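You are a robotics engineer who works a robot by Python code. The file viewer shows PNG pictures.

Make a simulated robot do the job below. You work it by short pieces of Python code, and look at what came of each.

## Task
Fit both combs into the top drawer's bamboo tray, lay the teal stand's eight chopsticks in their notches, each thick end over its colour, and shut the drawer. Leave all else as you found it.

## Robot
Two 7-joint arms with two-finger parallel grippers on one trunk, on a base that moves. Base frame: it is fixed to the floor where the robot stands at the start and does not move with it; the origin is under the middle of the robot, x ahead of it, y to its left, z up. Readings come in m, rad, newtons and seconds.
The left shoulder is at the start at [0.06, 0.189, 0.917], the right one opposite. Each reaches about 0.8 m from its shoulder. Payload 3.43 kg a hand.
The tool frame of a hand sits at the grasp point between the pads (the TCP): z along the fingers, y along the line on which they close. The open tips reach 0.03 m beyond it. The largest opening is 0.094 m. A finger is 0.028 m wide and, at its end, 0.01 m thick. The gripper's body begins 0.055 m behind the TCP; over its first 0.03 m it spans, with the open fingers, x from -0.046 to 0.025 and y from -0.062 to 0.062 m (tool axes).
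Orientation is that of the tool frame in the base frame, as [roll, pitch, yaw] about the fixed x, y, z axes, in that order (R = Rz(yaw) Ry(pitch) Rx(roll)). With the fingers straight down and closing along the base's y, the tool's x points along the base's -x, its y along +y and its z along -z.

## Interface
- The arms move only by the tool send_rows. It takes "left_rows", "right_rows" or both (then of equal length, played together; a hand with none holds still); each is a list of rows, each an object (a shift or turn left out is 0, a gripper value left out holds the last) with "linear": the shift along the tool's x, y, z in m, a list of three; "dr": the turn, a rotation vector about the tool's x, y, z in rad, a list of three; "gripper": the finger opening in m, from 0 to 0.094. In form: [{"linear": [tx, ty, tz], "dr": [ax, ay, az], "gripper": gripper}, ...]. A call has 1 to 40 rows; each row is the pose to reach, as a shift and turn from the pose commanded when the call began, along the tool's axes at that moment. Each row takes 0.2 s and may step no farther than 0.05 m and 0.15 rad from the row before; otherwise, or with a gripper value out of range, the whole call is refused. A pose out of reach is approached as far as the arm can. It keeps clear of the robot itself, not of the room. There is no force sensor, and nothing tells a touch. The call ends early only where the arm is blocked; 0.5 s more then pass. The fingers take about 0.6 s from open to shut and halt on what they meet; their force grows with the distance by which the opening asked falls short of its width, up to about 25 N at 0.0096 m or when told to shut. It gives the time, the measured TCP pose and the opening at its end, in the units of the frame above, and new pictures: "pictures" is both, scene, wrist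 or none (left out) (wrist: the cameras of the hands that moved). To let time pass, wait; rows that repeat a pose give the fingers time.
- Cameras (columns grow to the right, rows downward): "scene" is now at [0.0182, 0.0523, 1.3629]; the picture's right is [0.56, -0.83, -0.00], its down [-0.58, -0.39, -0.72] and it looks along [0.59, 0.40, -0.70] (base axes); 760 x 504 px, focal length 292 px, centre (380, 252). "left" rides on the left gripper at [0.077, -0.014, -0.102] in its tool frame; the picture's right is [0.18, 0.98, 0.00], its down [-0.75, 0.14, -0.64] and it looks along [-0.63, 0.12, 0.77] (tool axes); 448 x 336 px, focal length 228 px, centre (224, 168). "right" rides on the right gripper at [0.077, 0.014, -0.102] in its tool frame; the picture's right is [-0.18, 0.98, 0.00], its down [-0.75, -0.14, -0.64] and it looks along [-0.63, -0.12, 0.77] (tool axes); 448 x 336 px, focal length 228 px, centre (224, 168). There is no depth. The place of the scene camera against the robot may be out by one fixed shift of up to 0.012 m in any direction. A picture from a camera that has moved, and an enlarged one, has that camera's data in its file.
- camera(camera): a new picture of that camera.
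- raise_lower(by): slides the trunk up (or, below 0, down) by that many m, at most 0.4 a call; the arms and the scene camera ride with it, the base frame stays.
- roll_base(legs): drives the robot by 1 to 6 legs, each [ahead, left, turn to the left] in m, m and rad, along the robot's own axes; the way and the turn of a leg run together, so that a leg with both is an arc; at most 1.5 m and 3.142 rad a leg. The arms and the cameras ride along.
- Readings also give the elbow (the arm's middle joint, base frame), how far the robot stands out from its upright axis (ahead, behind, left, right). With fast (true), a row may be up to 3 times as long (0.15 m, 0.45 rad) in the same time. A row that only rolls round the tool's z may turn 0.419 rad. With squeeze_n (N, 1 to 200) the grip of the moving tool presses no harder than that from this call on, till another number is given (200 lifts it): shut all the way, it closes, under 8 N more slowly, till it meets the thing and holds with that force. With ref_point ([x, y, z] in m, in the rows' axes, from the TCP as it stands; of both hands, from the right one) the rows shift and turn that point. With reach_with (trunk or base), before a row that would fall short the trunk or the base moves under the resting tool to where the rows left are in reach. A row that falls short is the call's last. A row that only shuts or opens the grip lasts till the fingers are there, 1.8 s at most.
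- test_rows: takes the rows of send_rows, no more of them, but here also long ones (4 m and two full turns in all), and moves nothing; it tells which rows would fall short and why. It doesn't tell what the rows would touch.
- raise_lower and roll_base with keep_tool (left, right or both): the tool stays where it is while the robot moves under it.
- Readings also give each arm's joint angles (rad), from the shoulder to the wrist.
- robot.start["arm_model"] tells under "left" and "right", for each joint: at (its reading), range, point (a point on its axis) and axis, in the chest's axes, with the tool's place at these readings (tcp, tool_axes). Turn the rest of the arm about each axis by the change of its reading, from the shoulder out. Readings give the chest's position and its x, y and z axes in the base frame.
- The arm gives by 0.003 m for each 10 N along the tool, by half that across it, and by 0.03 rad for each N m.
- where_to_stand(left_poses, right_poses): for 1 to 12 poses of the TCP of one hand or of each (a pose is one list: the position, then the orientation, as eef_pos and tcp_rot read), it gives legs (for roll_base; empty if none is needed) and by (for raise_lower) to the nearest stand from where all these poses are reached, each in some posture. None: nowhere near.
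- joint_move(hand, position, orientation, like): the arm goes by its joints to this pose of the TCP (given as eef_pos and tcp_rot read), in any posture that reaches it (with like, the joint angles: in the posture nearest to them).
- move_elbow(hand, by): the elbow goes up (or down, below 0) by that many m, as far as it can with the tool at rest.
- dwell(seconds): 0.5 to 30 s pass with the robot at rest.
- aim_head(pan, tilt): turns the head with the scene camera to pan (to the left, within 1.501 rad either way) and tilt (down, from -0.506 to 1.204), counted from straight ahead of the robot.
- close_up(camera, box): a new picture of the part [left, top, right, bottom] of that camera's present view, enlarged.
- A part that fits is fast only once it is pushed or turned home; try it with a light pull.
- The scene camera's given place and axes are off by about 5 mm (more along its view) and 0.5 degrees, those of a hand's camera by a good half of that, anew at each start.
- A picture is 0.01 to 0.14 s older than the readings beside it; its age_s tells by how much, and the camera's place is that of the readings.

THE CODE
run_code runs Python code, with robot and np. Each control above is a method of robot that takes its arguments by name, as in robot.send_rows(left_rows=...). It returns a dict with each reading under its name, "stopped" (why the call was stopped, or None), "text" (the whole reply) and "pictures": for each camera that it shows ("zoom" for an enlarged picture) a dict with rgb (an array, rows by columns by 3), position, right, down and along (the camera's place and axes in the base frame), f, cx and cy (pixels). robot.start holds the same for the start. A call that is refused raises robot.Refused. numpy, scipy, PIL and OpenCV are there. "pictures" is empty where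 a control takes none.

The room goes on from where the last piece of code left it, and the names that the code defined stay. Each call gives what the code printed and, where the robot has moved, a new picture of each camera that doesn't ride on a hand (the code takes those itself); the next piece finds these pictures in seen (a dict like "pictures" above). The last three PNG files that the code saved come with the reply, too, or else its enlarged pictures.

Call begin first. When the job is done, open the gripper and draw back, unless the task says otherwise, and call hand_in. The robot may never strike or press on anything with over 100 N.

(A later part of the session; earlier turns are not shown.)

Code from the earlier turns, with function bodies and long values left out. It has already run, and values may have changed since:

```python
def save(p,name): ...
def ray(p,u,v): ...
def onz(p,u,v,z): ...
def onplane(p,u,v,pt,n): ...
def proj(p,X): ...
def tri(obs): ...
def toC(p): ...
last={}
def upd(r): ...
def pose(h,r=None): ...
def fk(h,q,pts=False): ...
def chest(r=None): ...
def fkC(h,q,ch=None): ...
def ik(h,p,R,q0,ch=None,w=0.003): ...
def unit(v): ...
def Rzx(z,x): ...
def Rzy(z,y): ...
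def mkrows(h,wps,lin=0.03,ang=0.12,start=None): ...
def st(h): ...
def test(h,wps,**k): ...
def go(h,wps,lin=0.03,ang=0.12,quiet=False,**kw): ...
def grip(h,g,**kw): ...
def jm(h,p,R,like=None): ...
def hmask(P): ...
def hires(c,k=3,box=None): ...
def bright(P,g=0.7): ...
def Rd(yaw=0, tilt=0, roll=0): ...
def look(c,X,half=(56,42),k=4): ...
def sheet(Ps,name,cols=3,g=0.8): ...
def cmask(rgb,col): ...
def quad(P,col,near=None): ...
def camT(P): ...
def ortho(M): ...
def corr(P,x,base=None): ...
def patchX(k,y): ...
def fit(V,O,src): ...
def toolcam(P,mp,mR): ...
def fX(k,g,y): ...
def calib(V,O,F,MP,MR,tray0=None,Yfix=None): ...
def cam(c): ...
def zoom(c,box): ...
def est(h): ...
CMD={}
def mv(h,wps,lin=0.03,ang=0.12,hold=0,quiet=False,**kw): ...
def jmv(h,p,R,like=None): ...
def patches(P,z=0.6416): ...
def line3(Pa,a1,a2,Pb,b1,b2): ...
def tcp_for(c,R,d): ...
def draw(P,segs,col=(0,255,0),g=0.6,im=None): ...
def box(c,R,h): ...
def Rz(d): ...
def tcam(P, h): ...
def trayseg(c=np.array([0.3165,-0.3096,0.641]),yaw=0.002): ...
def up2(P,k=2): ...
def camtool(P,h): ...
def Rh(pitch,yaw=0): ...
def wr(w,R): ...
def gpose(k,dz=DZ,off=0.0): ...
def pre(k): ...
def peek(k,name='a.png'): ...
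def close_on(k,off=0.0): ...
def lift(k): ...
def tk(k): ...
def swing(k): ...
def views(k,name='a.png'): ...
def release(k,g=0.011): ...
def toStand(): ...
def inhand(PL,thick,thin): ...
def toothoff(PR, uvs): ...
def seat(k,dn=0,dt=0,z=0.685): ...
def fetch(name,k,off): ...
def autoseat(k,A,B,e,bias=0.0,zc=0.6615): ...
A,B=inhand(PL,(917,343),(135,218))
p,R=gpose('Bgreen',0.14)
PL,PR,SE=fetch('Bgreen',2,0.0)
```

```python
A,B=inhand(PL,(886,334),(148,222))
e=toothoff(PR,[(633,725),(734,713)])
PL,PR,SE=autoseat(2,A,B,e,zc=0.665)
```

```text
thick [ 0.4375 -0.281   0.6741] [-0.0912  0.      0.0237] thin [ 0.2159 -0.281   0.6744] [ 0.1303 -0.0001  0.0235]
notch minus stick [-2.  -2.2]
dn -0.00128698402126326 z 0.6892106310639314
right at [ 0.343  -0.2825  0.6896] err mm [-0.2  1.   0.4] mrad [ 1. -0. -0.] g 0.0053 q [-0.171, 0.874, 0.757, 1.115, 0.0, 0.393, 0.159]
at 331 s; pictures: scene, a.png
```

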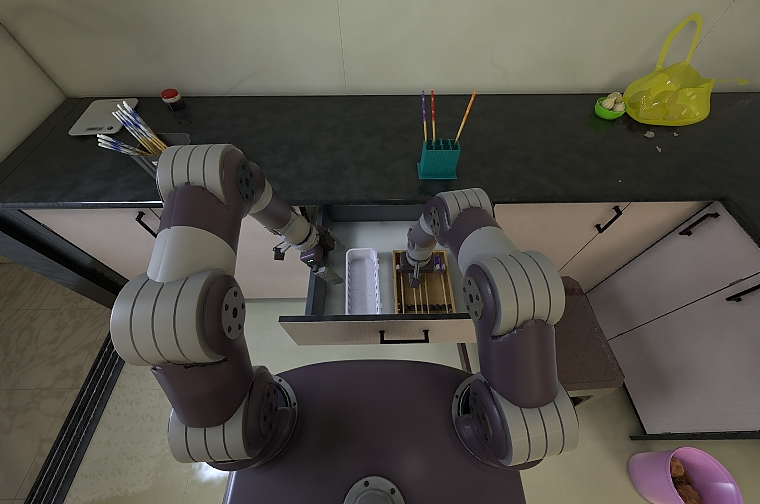

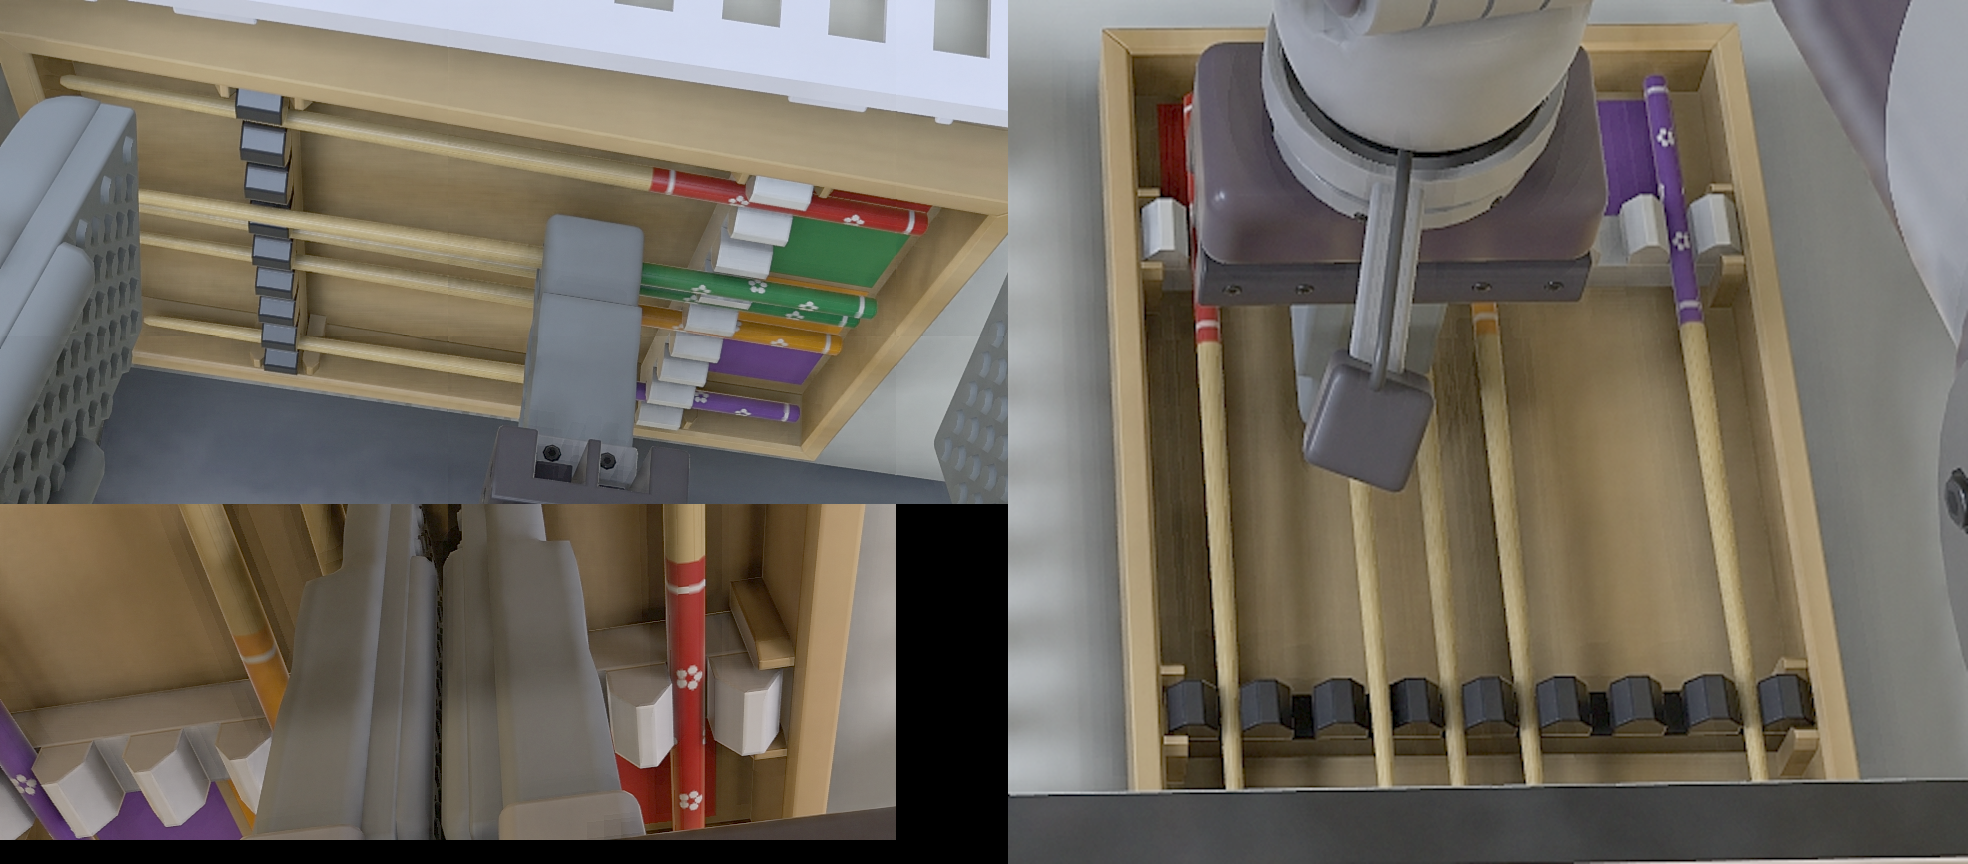

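```python
release(2,0.009)
def goback(name):
    r=toStand()
    if r['bad']: return
    p,R=gpose(name,0.14);mv('right',[(p,R)],lin=0.03)
    return pre(name)
P=goback('Borange')
```

```text
right grip 0.0088 None
right at [ 0.3447 -0.3505  0.8968] err mm [ 0.2 -0.5  1.8] mrad [ 4. -3.  0.] g 0.0158 q [-0.005, 0.34, 0.654, 1.421, 0.005, 0.723, -0.01]
right at [ 0.4928 -0.3526  1.0304] err mm [ 2.8 -0.9  0.4] mrad [-3.  2.  0.] g 0.0158 q [-0.005, 0.176, 1.061, 1.384, 0.003, -1.051, -0.005]
right at [ 0.5296 -0.4229  1.0232] err mm [-2.2 -2.2  0.1] mrad [ 1.  1. -2.] g 0.0158 q [0.188, 0.3, 0.901, 1.278, -0.332, -0.763, 0.386]
right at [ 0.6213 -0.418   1.0091] err mm [ 0.8 -0.1  1.1] mrad [ 1.  0. -2.] g 0.0158 q [0.141, 0.689, 0.675, 0.92, -0.34, -0.569, 0.44]
at 340 s; pictures: scene, b.png, a.png
```

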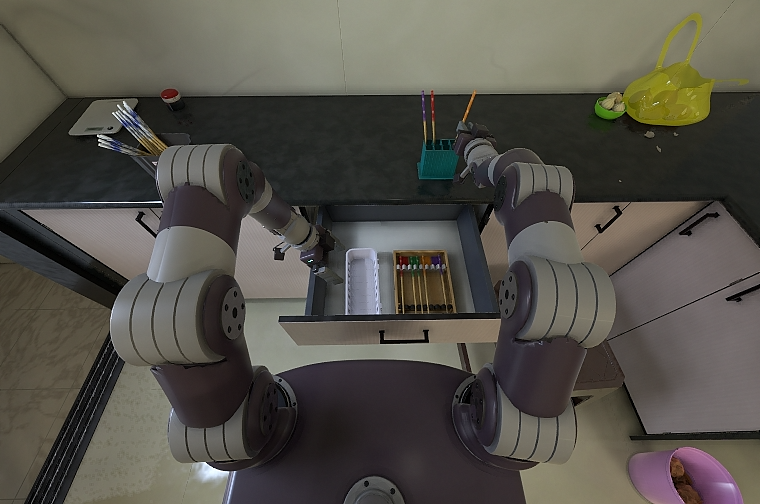

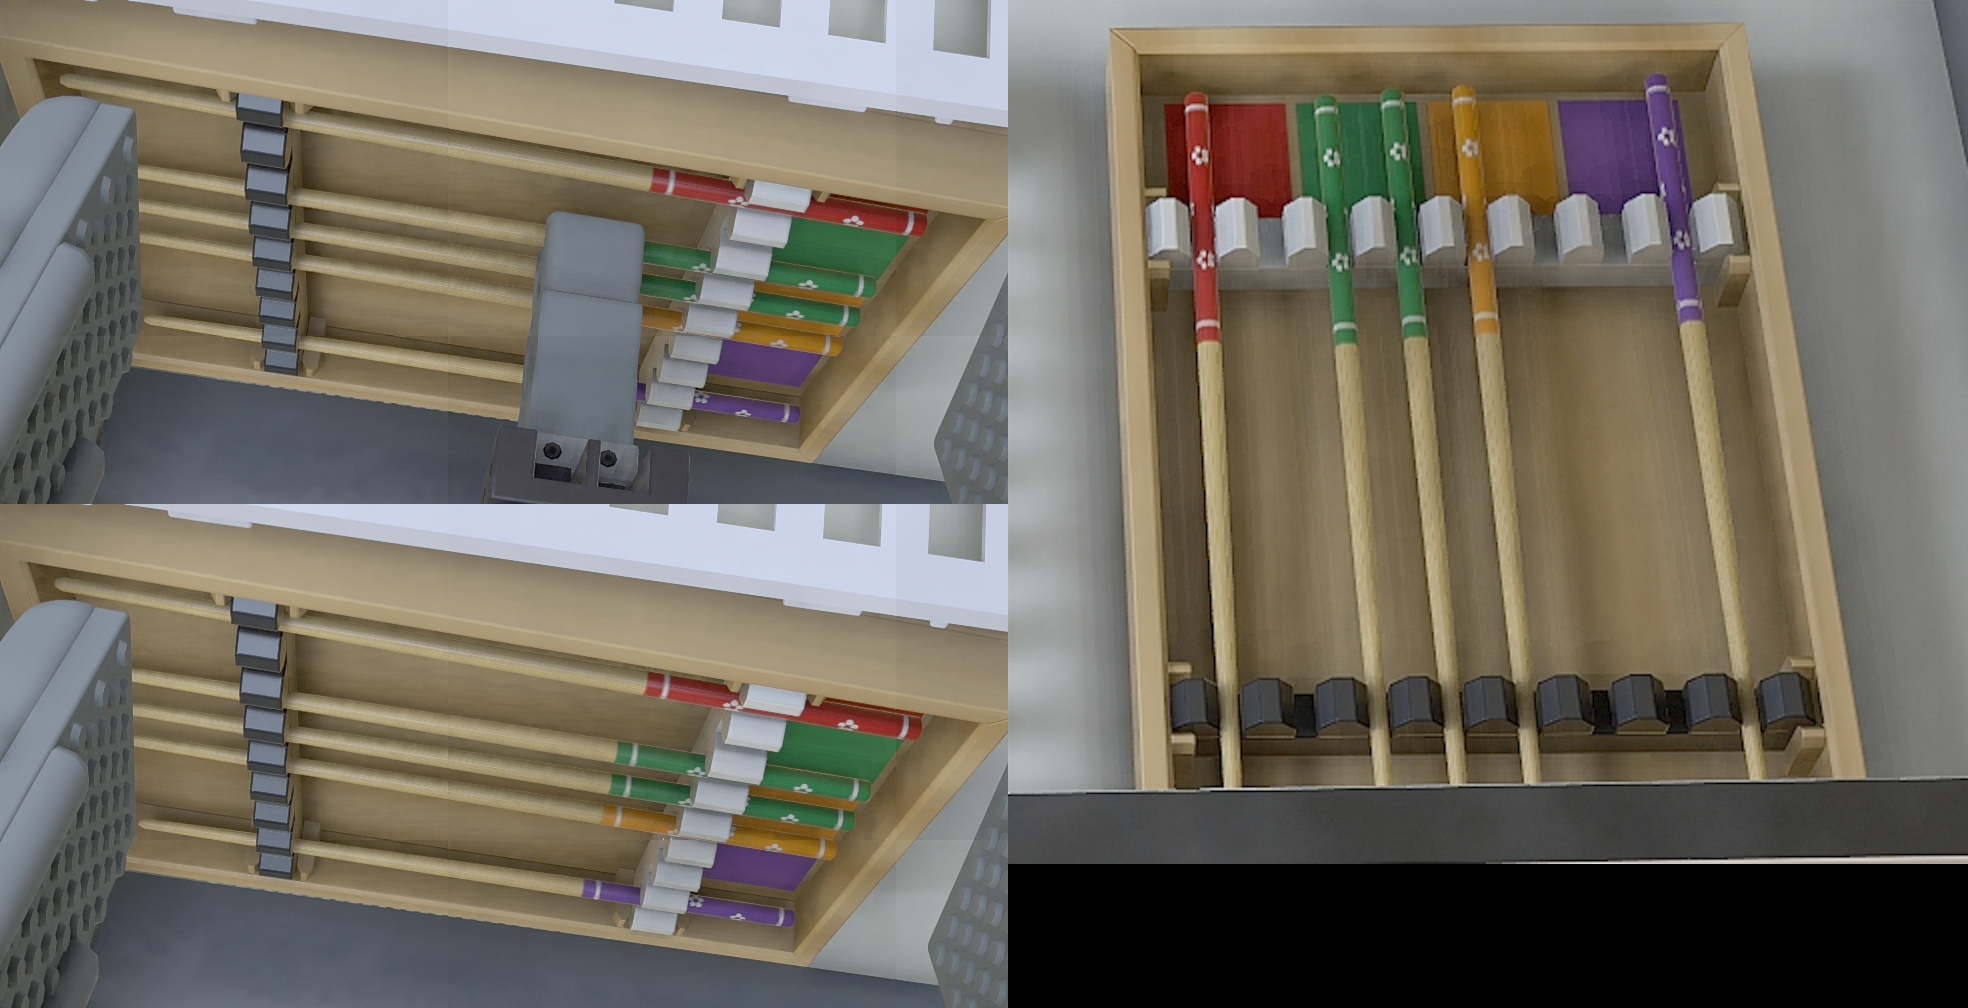

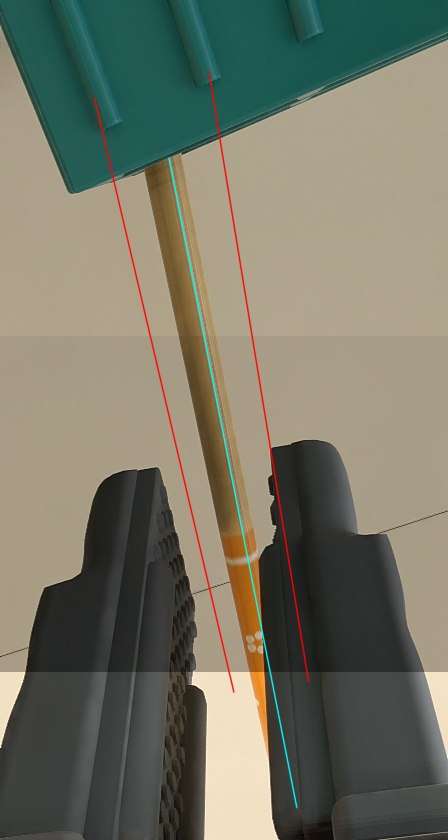

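```python
TC=-0.3122
PL,PR,SE=fetch('Borange',5,-0.0006)
```

```text
right at [ 0.6449 -0.4187  1.004 ] err mm [ 0.2 -0.9  0.3] mrad [ 0.  2. -2.] g 0.0158 q [0.136, 0.812, 0.592, 0.819, -0.367, -0.506, 0.473]
right grip 0.0053 None
right at [ 0.5986 -0.4371  1.1298] err mm [ 1.  -1.1  1.9] mrad [ 1. -1. -2.] g 0.0053 q [0.19, 0.464, 0.525, 1.121, -0.574, -0.431, 0.672]
right at [ 0.3462 -0.3496  0.8955] err mm [-0.3  0.4  0.5] mrad [0. 1. 3.] g 0.0053 q [-0.009, 0.377, 0.592, 1.456, 0.0, 0.716, 0.003]
right at [ 0.3446 -0.3414  0.7247] err mm [ 0.1 -0.7 -0.3] mrad [-0.  4.  2.] g 0.0053 q [-0.028, 0.785, 0.698, 1.253, -0.002, 0.408, 0.016]
right at [ 0.3454 -0.3406  0.699 ] err mm [0.9 0.1 0. ] mrad [-0.  3.  3.] g 0.0053 q [-0.03, 0.866, 0.696, 1.199, -0.002, 0.382, 0.016]
at 356 s; pictures: scene, a.png, b.png
```

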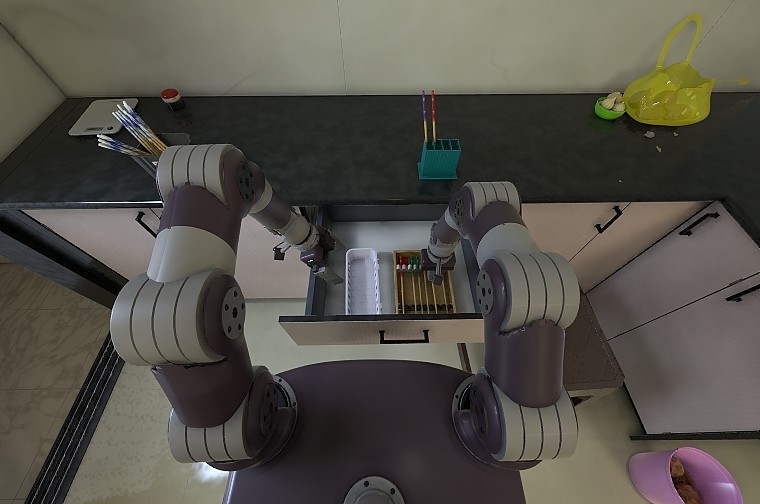

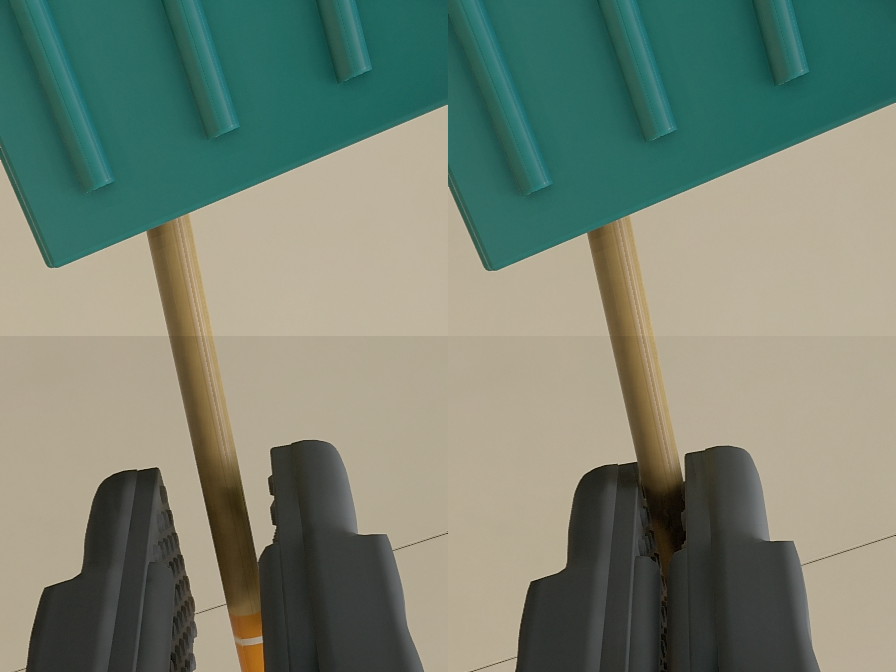

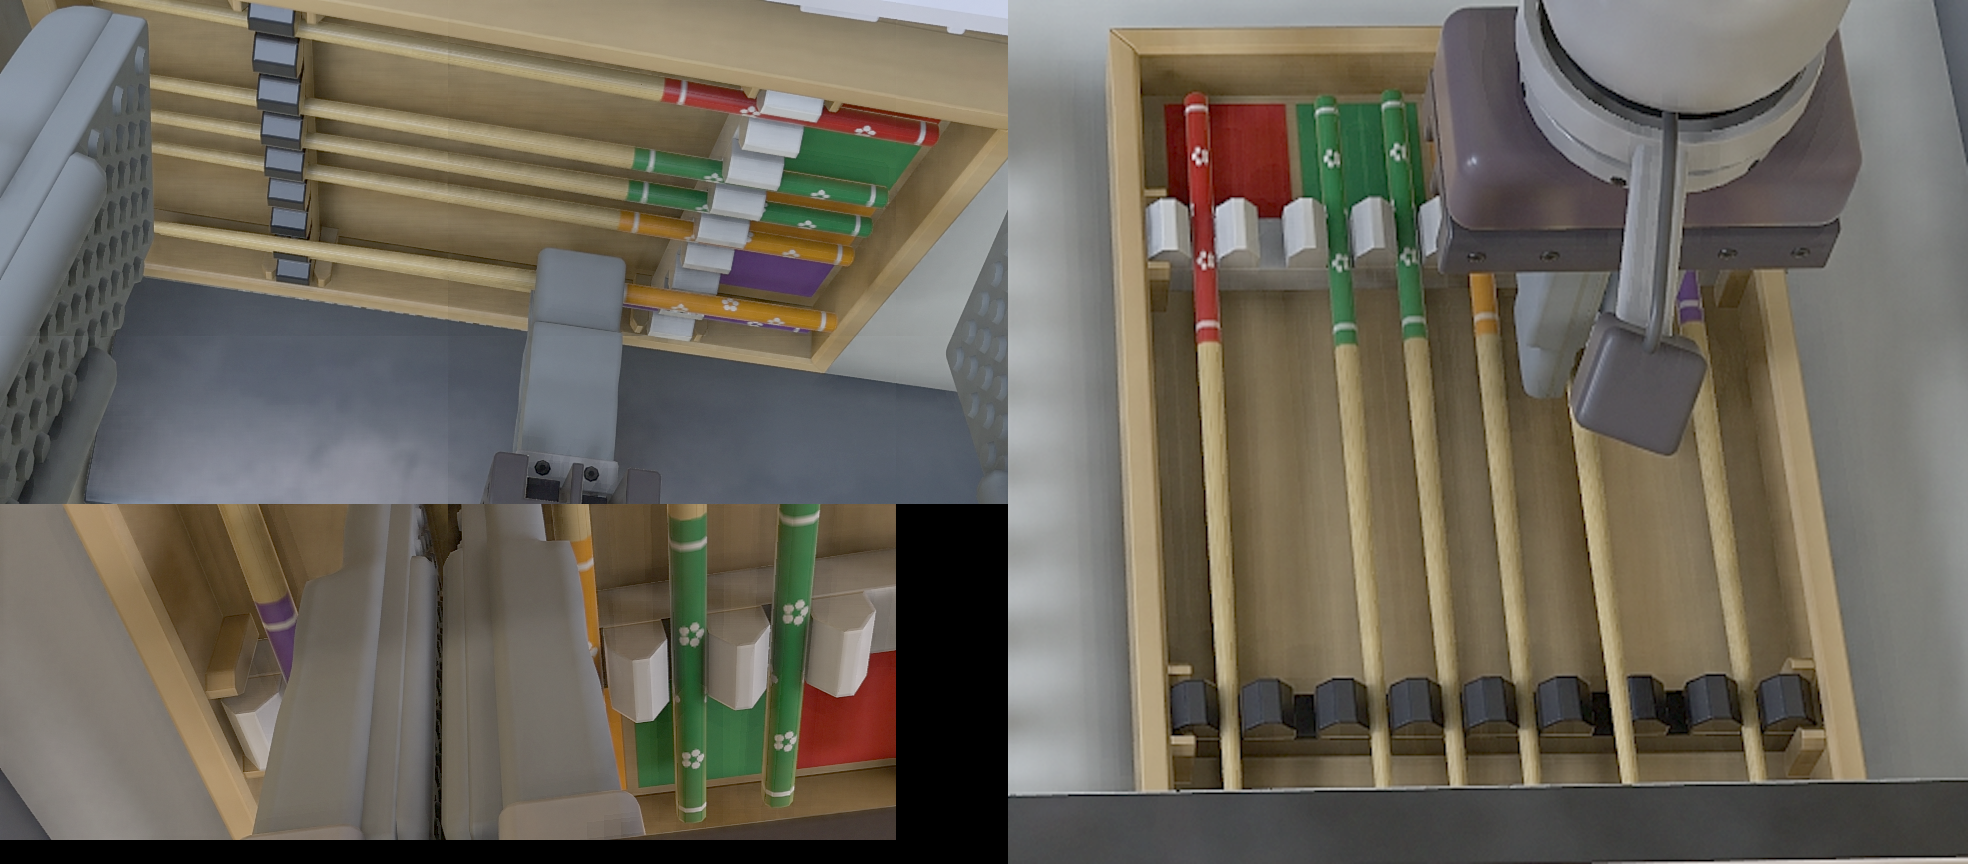

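```python
A,B=inhand(PL,(836,323),(160,230))
e=toothoff(PR,[(646,721),(747,709),(846,696)])
mv('right',[(CMD['right'][0],Rd(-0.5,0))])
PL,PR,SE=autoseat(5,A,B,e,bias=0.0003,zc=0.6655)
```

```text
thick [ 0.4355 -0.3406  0.6741] [-0.0902 -0.0002  0.0246] thin [ 0.2073 -0.3406  0.6765] [0.138  0.0004 0.023 ]
notch minus stick [ 0.8  0.8 -0.1]
right at [ 0.3458 -0.3409  0.6992] err mm [ 1.3 -0.2  0.2] mrad [-0.  5.  3.] g 0.0053 q [-0.03, 0.866, 0.696, 1.199, -0.002, 0.382, 0.024]
dn 0.00016044599110054403 z 0.6895309753488508
right at [ 0.3449 -0.3383  0.6901] err mm [0.2 1.4 0.5] mrad [-1.  4.  2.] g 0.0053 q [-0.035, 0.895, 0.695, 1.18, -0.002, 0.374, 0.03]
at 358 s; pictures: scene, a.png
```

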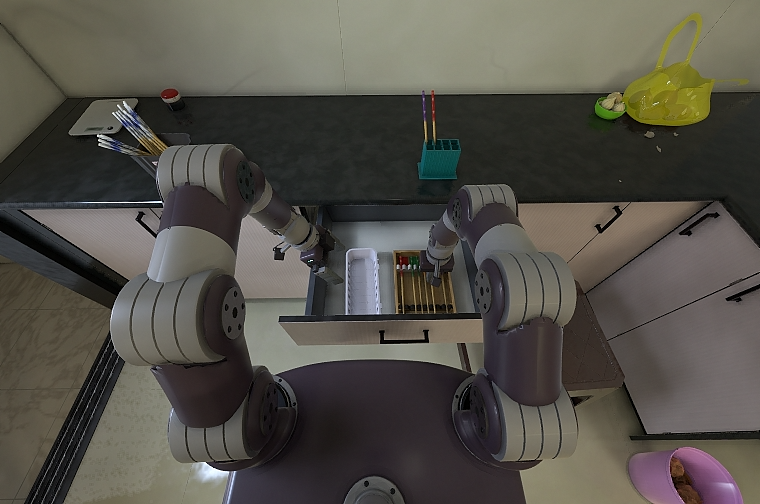

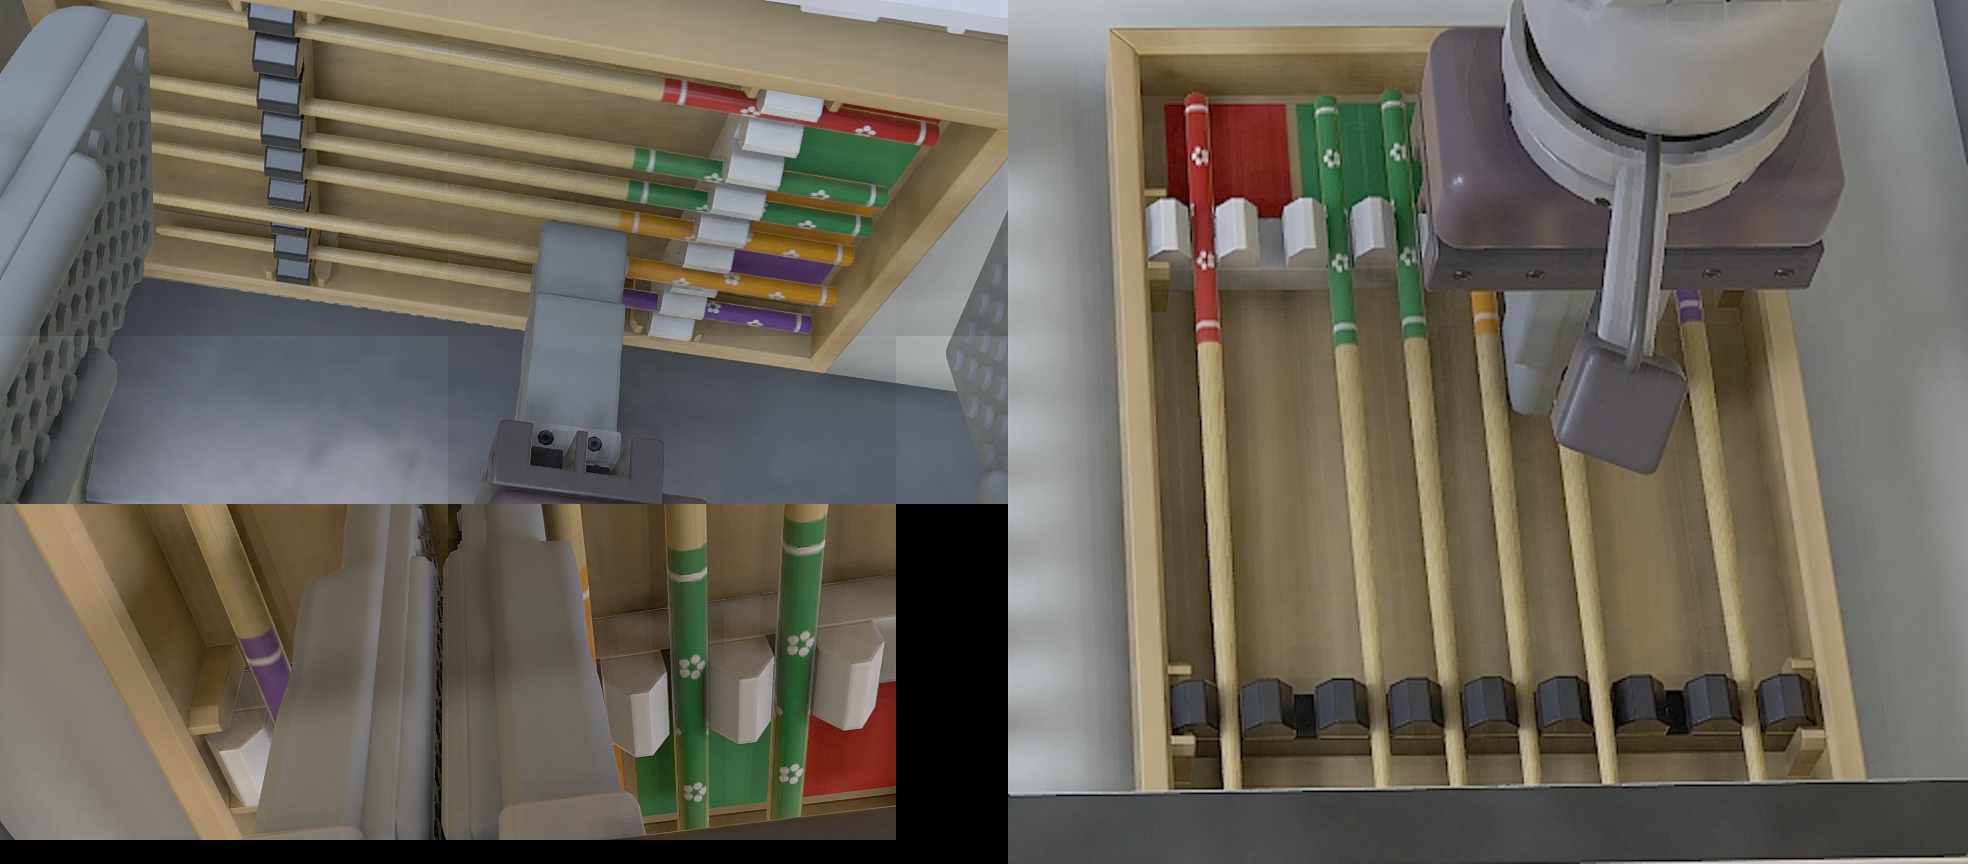

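```python
toothoff(PR,[(646,756),(750,743),(855,729)])
grip('right',0.0,squeeze_n=3)
w=last['right_gripper_width']
release(5,max(0.009,w+0.0034))
P=goback('Bred')
```

```text
notch minus stick [-1.1 -1.4 -2. ]
right grip 0.0062 None
right grip 0.0108 None
right at [ 0.3448 -0.3502  0.8956] err mm [ 0.3 -0.2  0.6] mrad [ 0. -0.  3.] g 0.0155 q [-0.007, 0.379, 0.585, 1.468, 0.0, 0.71, -0.007]
right at [ 0.4914 -0.3519  1.0329] err mm [ 1.4 -0.2  2.9] mrad [-2.  3. -3.] g 0.0155 q [-0.009, 0.208, 0.986, 1.45, 0.009, -1.072, -0.007]
right at [ 0.5307 -0.3278  1.0238] err mm [-1.2  1.3  0.7] mrad [0. 2. 2.] g 0.0155 q [-0.079, 0.305, 0.853, 1.349, 0.134, -0.77, -0.258]
right at [ 0.6222 -0.3322  1.0101] err mm [ 1.7 -0.4  2.2] mrad [1. 2. 1.] g 0.0155 q [-0.056, 0.682, 0.646, 0.979, 0.134, -0.571, -0.278]
at 369 s; pictures: scene, b.png, a.png
```

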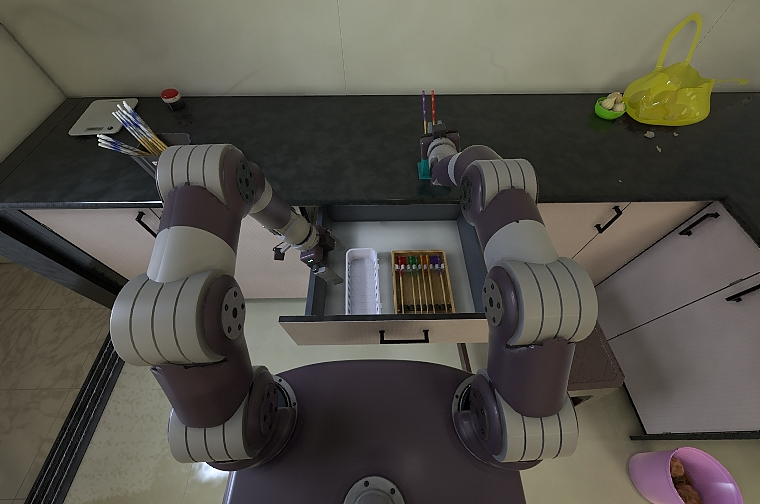

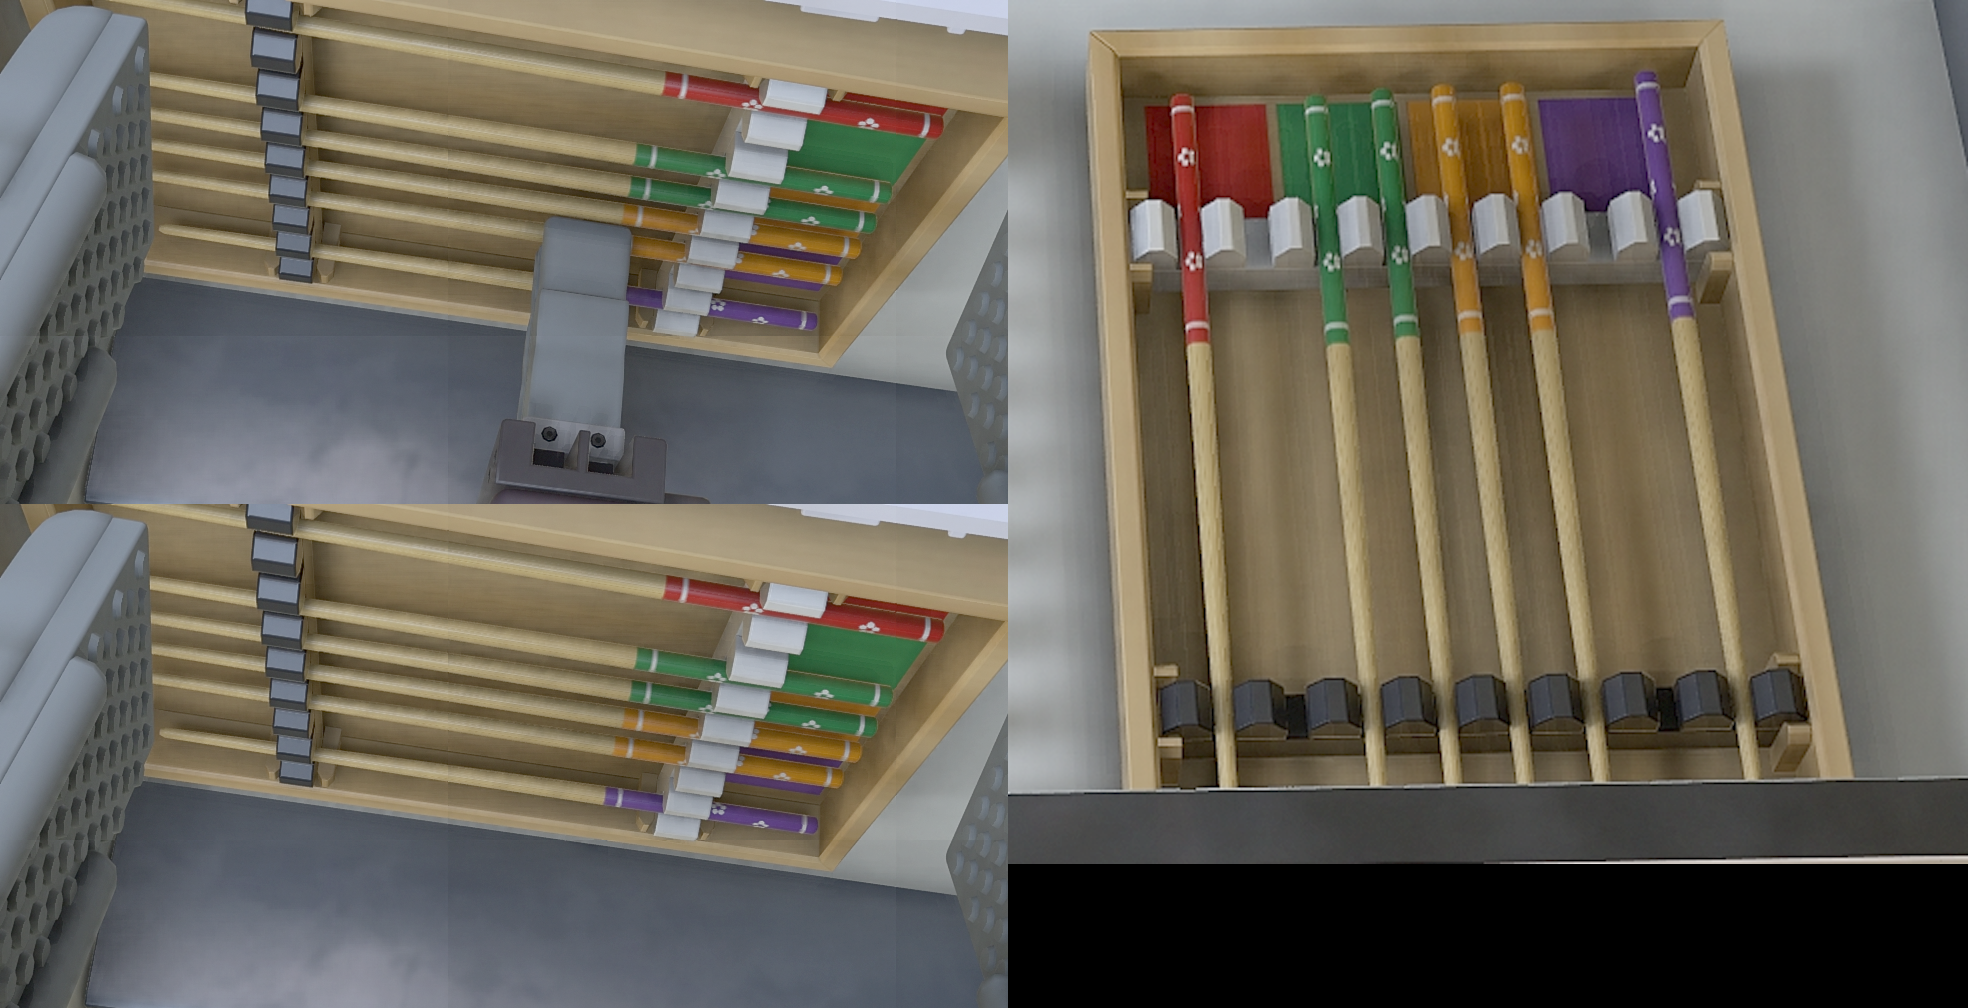

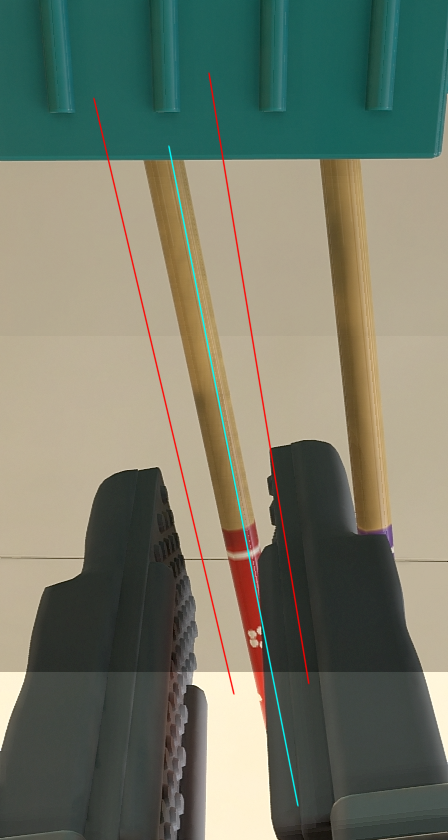

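```python
TC=-0.3088;DZ=0.0265
PL,PR,SE=fetch('Bred',1,-0.0004)
```

```text
right at [ 0.6444 -0.3332  1.0055] err mm [ 0.7 -0.3  1.4] mrad [1. 2. 2.] g 0.0155 q [-0.052, 0.794, 0.572, 0.878, 0.141, -0.506, -0.29]
right grip 0.0055 None
right at [ 0.5989 -0.3144  1.1282] err mm [ 2.3  0.4 -0. ] mrad [1. 2. 2.] g 0.0055 q [-0.098, 0.419, 0.565, 1.143, 0.291, -0.4, -0.428]
right at [ 0.3482 -0.3501  0.8945] err mm [ 1.7 -0.1 -0.5] mrad [ 3.  0. -1.] g 0.0055 q [-0.007, 0.431, 0.552, 1.484, 0.005, 0.674, 0.0]
right at [ 0.3452 -0.2598  0.7261] err mm [0.7 1.5 1.1] mrad [ 1.  2. -1.] g 0.0055 q [-0.223, 0.867, 0.63, 1.237, 0.002, 0.408, 0.211]
right at [ 0.3438 -0.2595  0.6998] err mm [-0.7  1.8  0.8] mrad [ 1.  3. -2.] g 0.0055 q [-0.225, 0.948, 0.628, 1.183, 0.002, 0.384, 0.215]
at 384 s; pictures: scene, a.png, b.png
```

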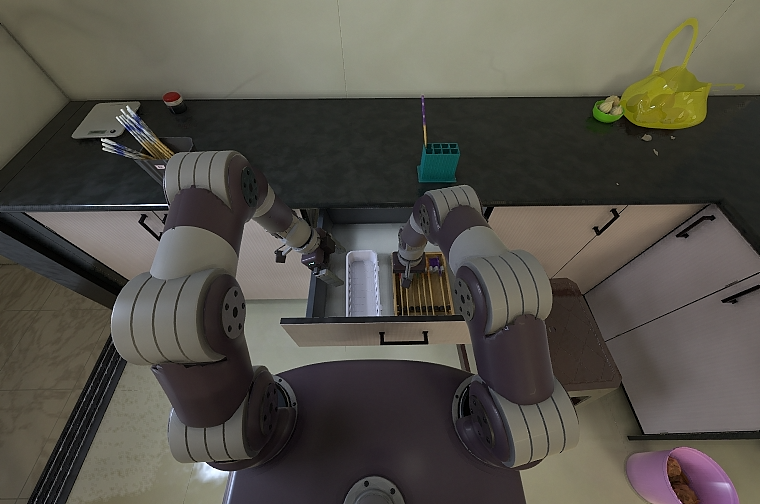

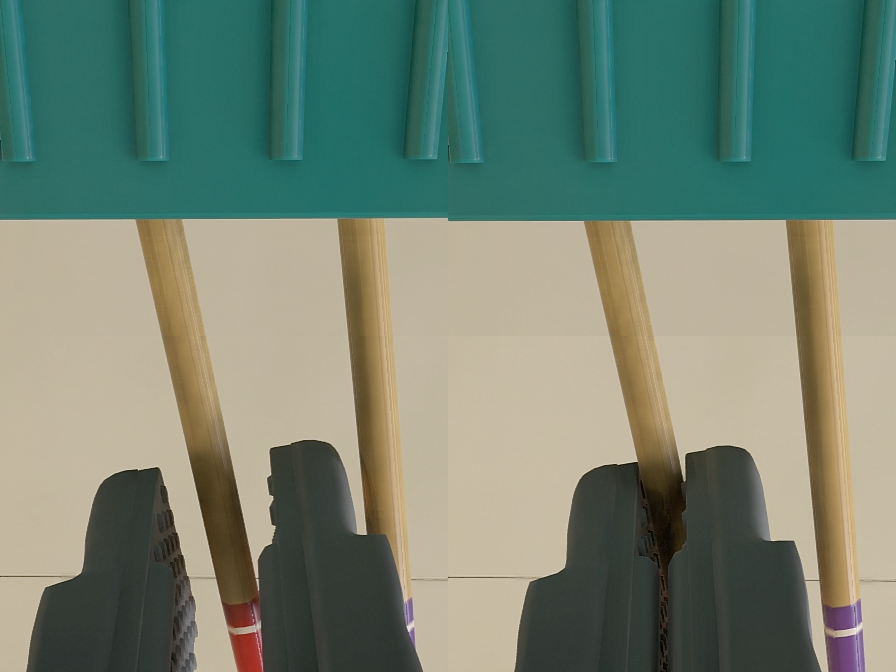

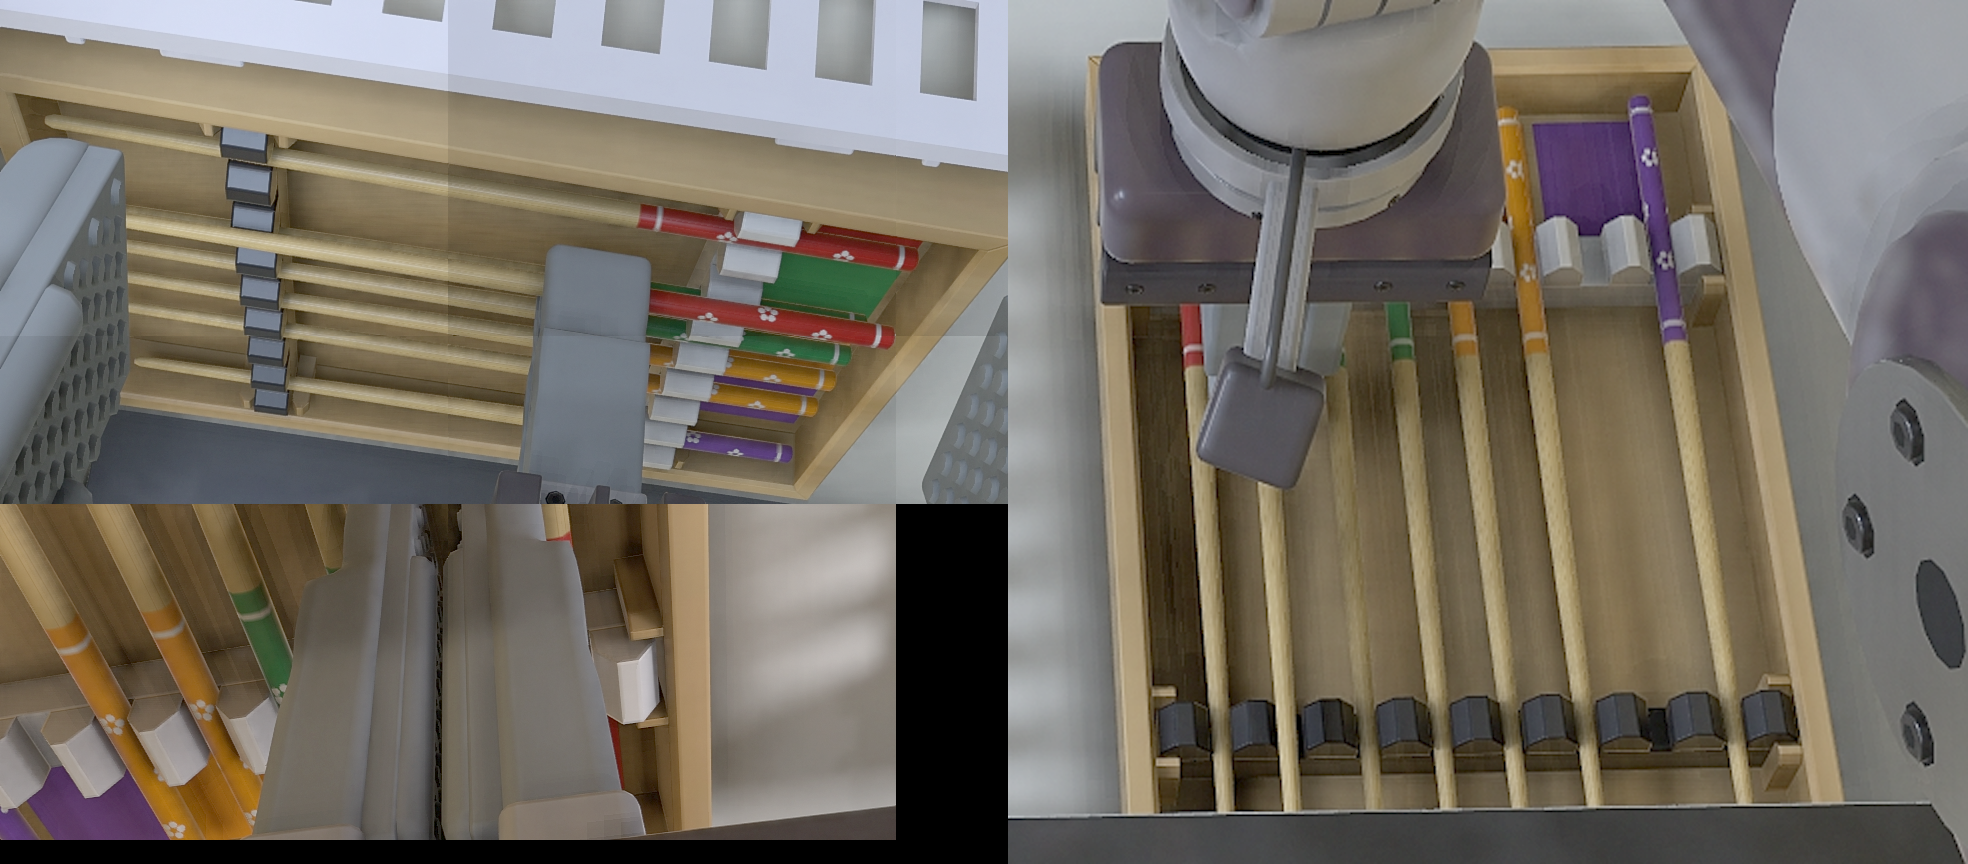

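```python
A,B=inhand(PL,(893,338),(135,219))
e=toothoff(PR,[(631,722)])
p,R=est('right');pc=CMD['right'][0]
mv('right',[(pc,Rd(0.2,0))],quiet=True)
PL,PR,SE=seat(1,0.4362-(p[0]-A[0]),-0.0016,0.6925)
```

```text
thick [ 0.4329 -0.2595  0.6733] [-0.0892  0.0001  0.0262] thin [ 0.2168 -0.2595  0.6738] [ 0.1269 -0.0002  0.0263]
notch minus stick [-2.]
right at [ 0.3478 -0.2635  0.6927] err mm [ 0.1 -0.6  0.2] mrad [ 1.  3. -5.] g 0.0055 q [-0.215, 0.976, 0.62, 1.159, 0.002, 0.387, 0.202]
at 386 s; pictures: scene, a.png
```

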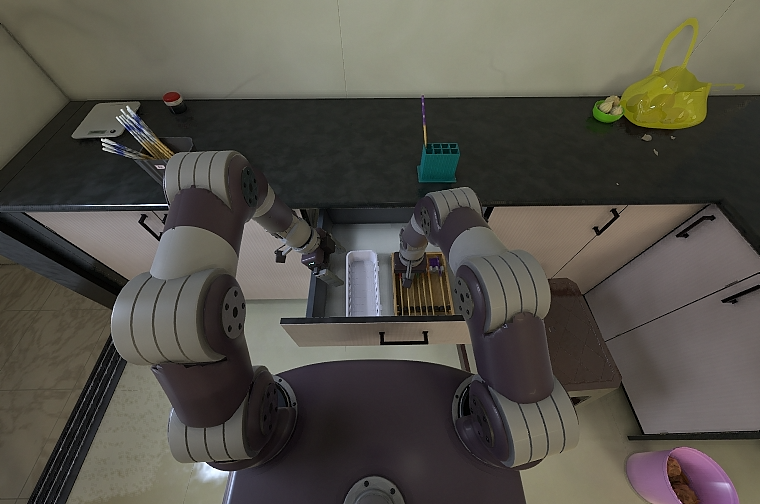

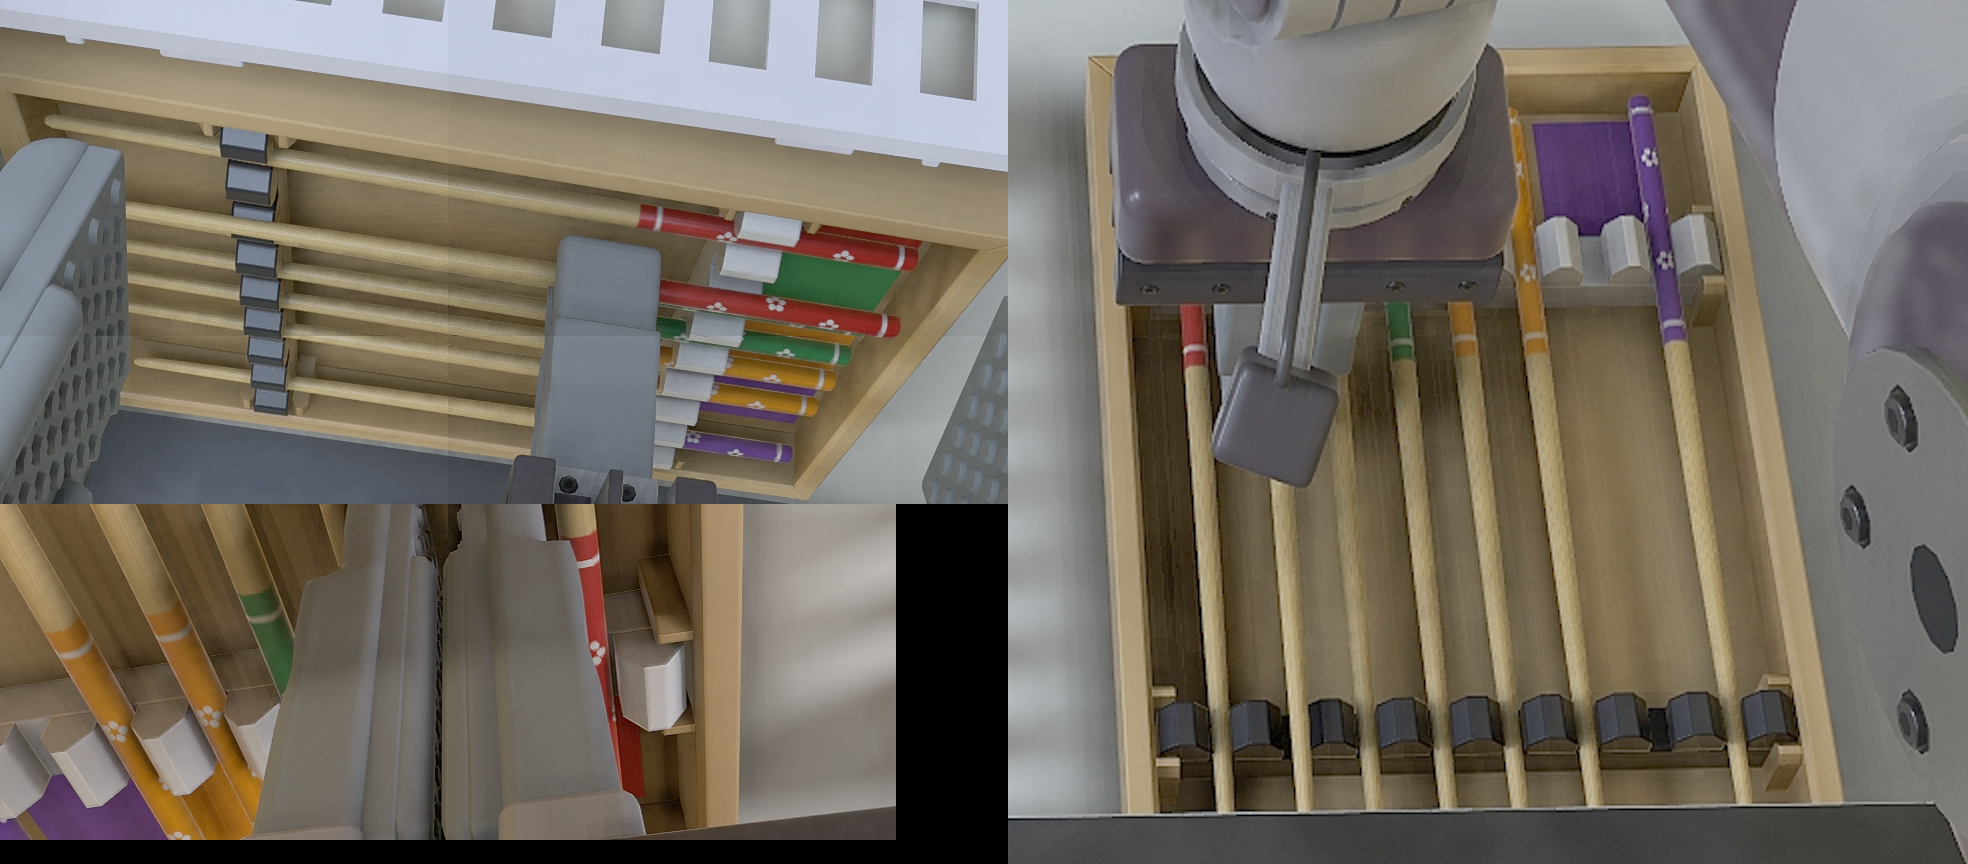

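```python
toothoff(PR,[(662,730)])
p,R=CMD['right'];mv('right',[(p+[0,0.0007,0],Rd(0.1,0))],hold=2)
PL,PR,SE=views(1)
```

```text
notch minus stick [2.7]
right at [ 0.3474 -0.2617  0.693 ] err mm [-0.3  0.5  0.5] mrad [ 0.  3. -3.] g 0.0055 q [-0.218, 0.976, 0.62, 1.161, 0.002, 0.387, 0.206]
at 386 s; pictures: scene, a.png
```

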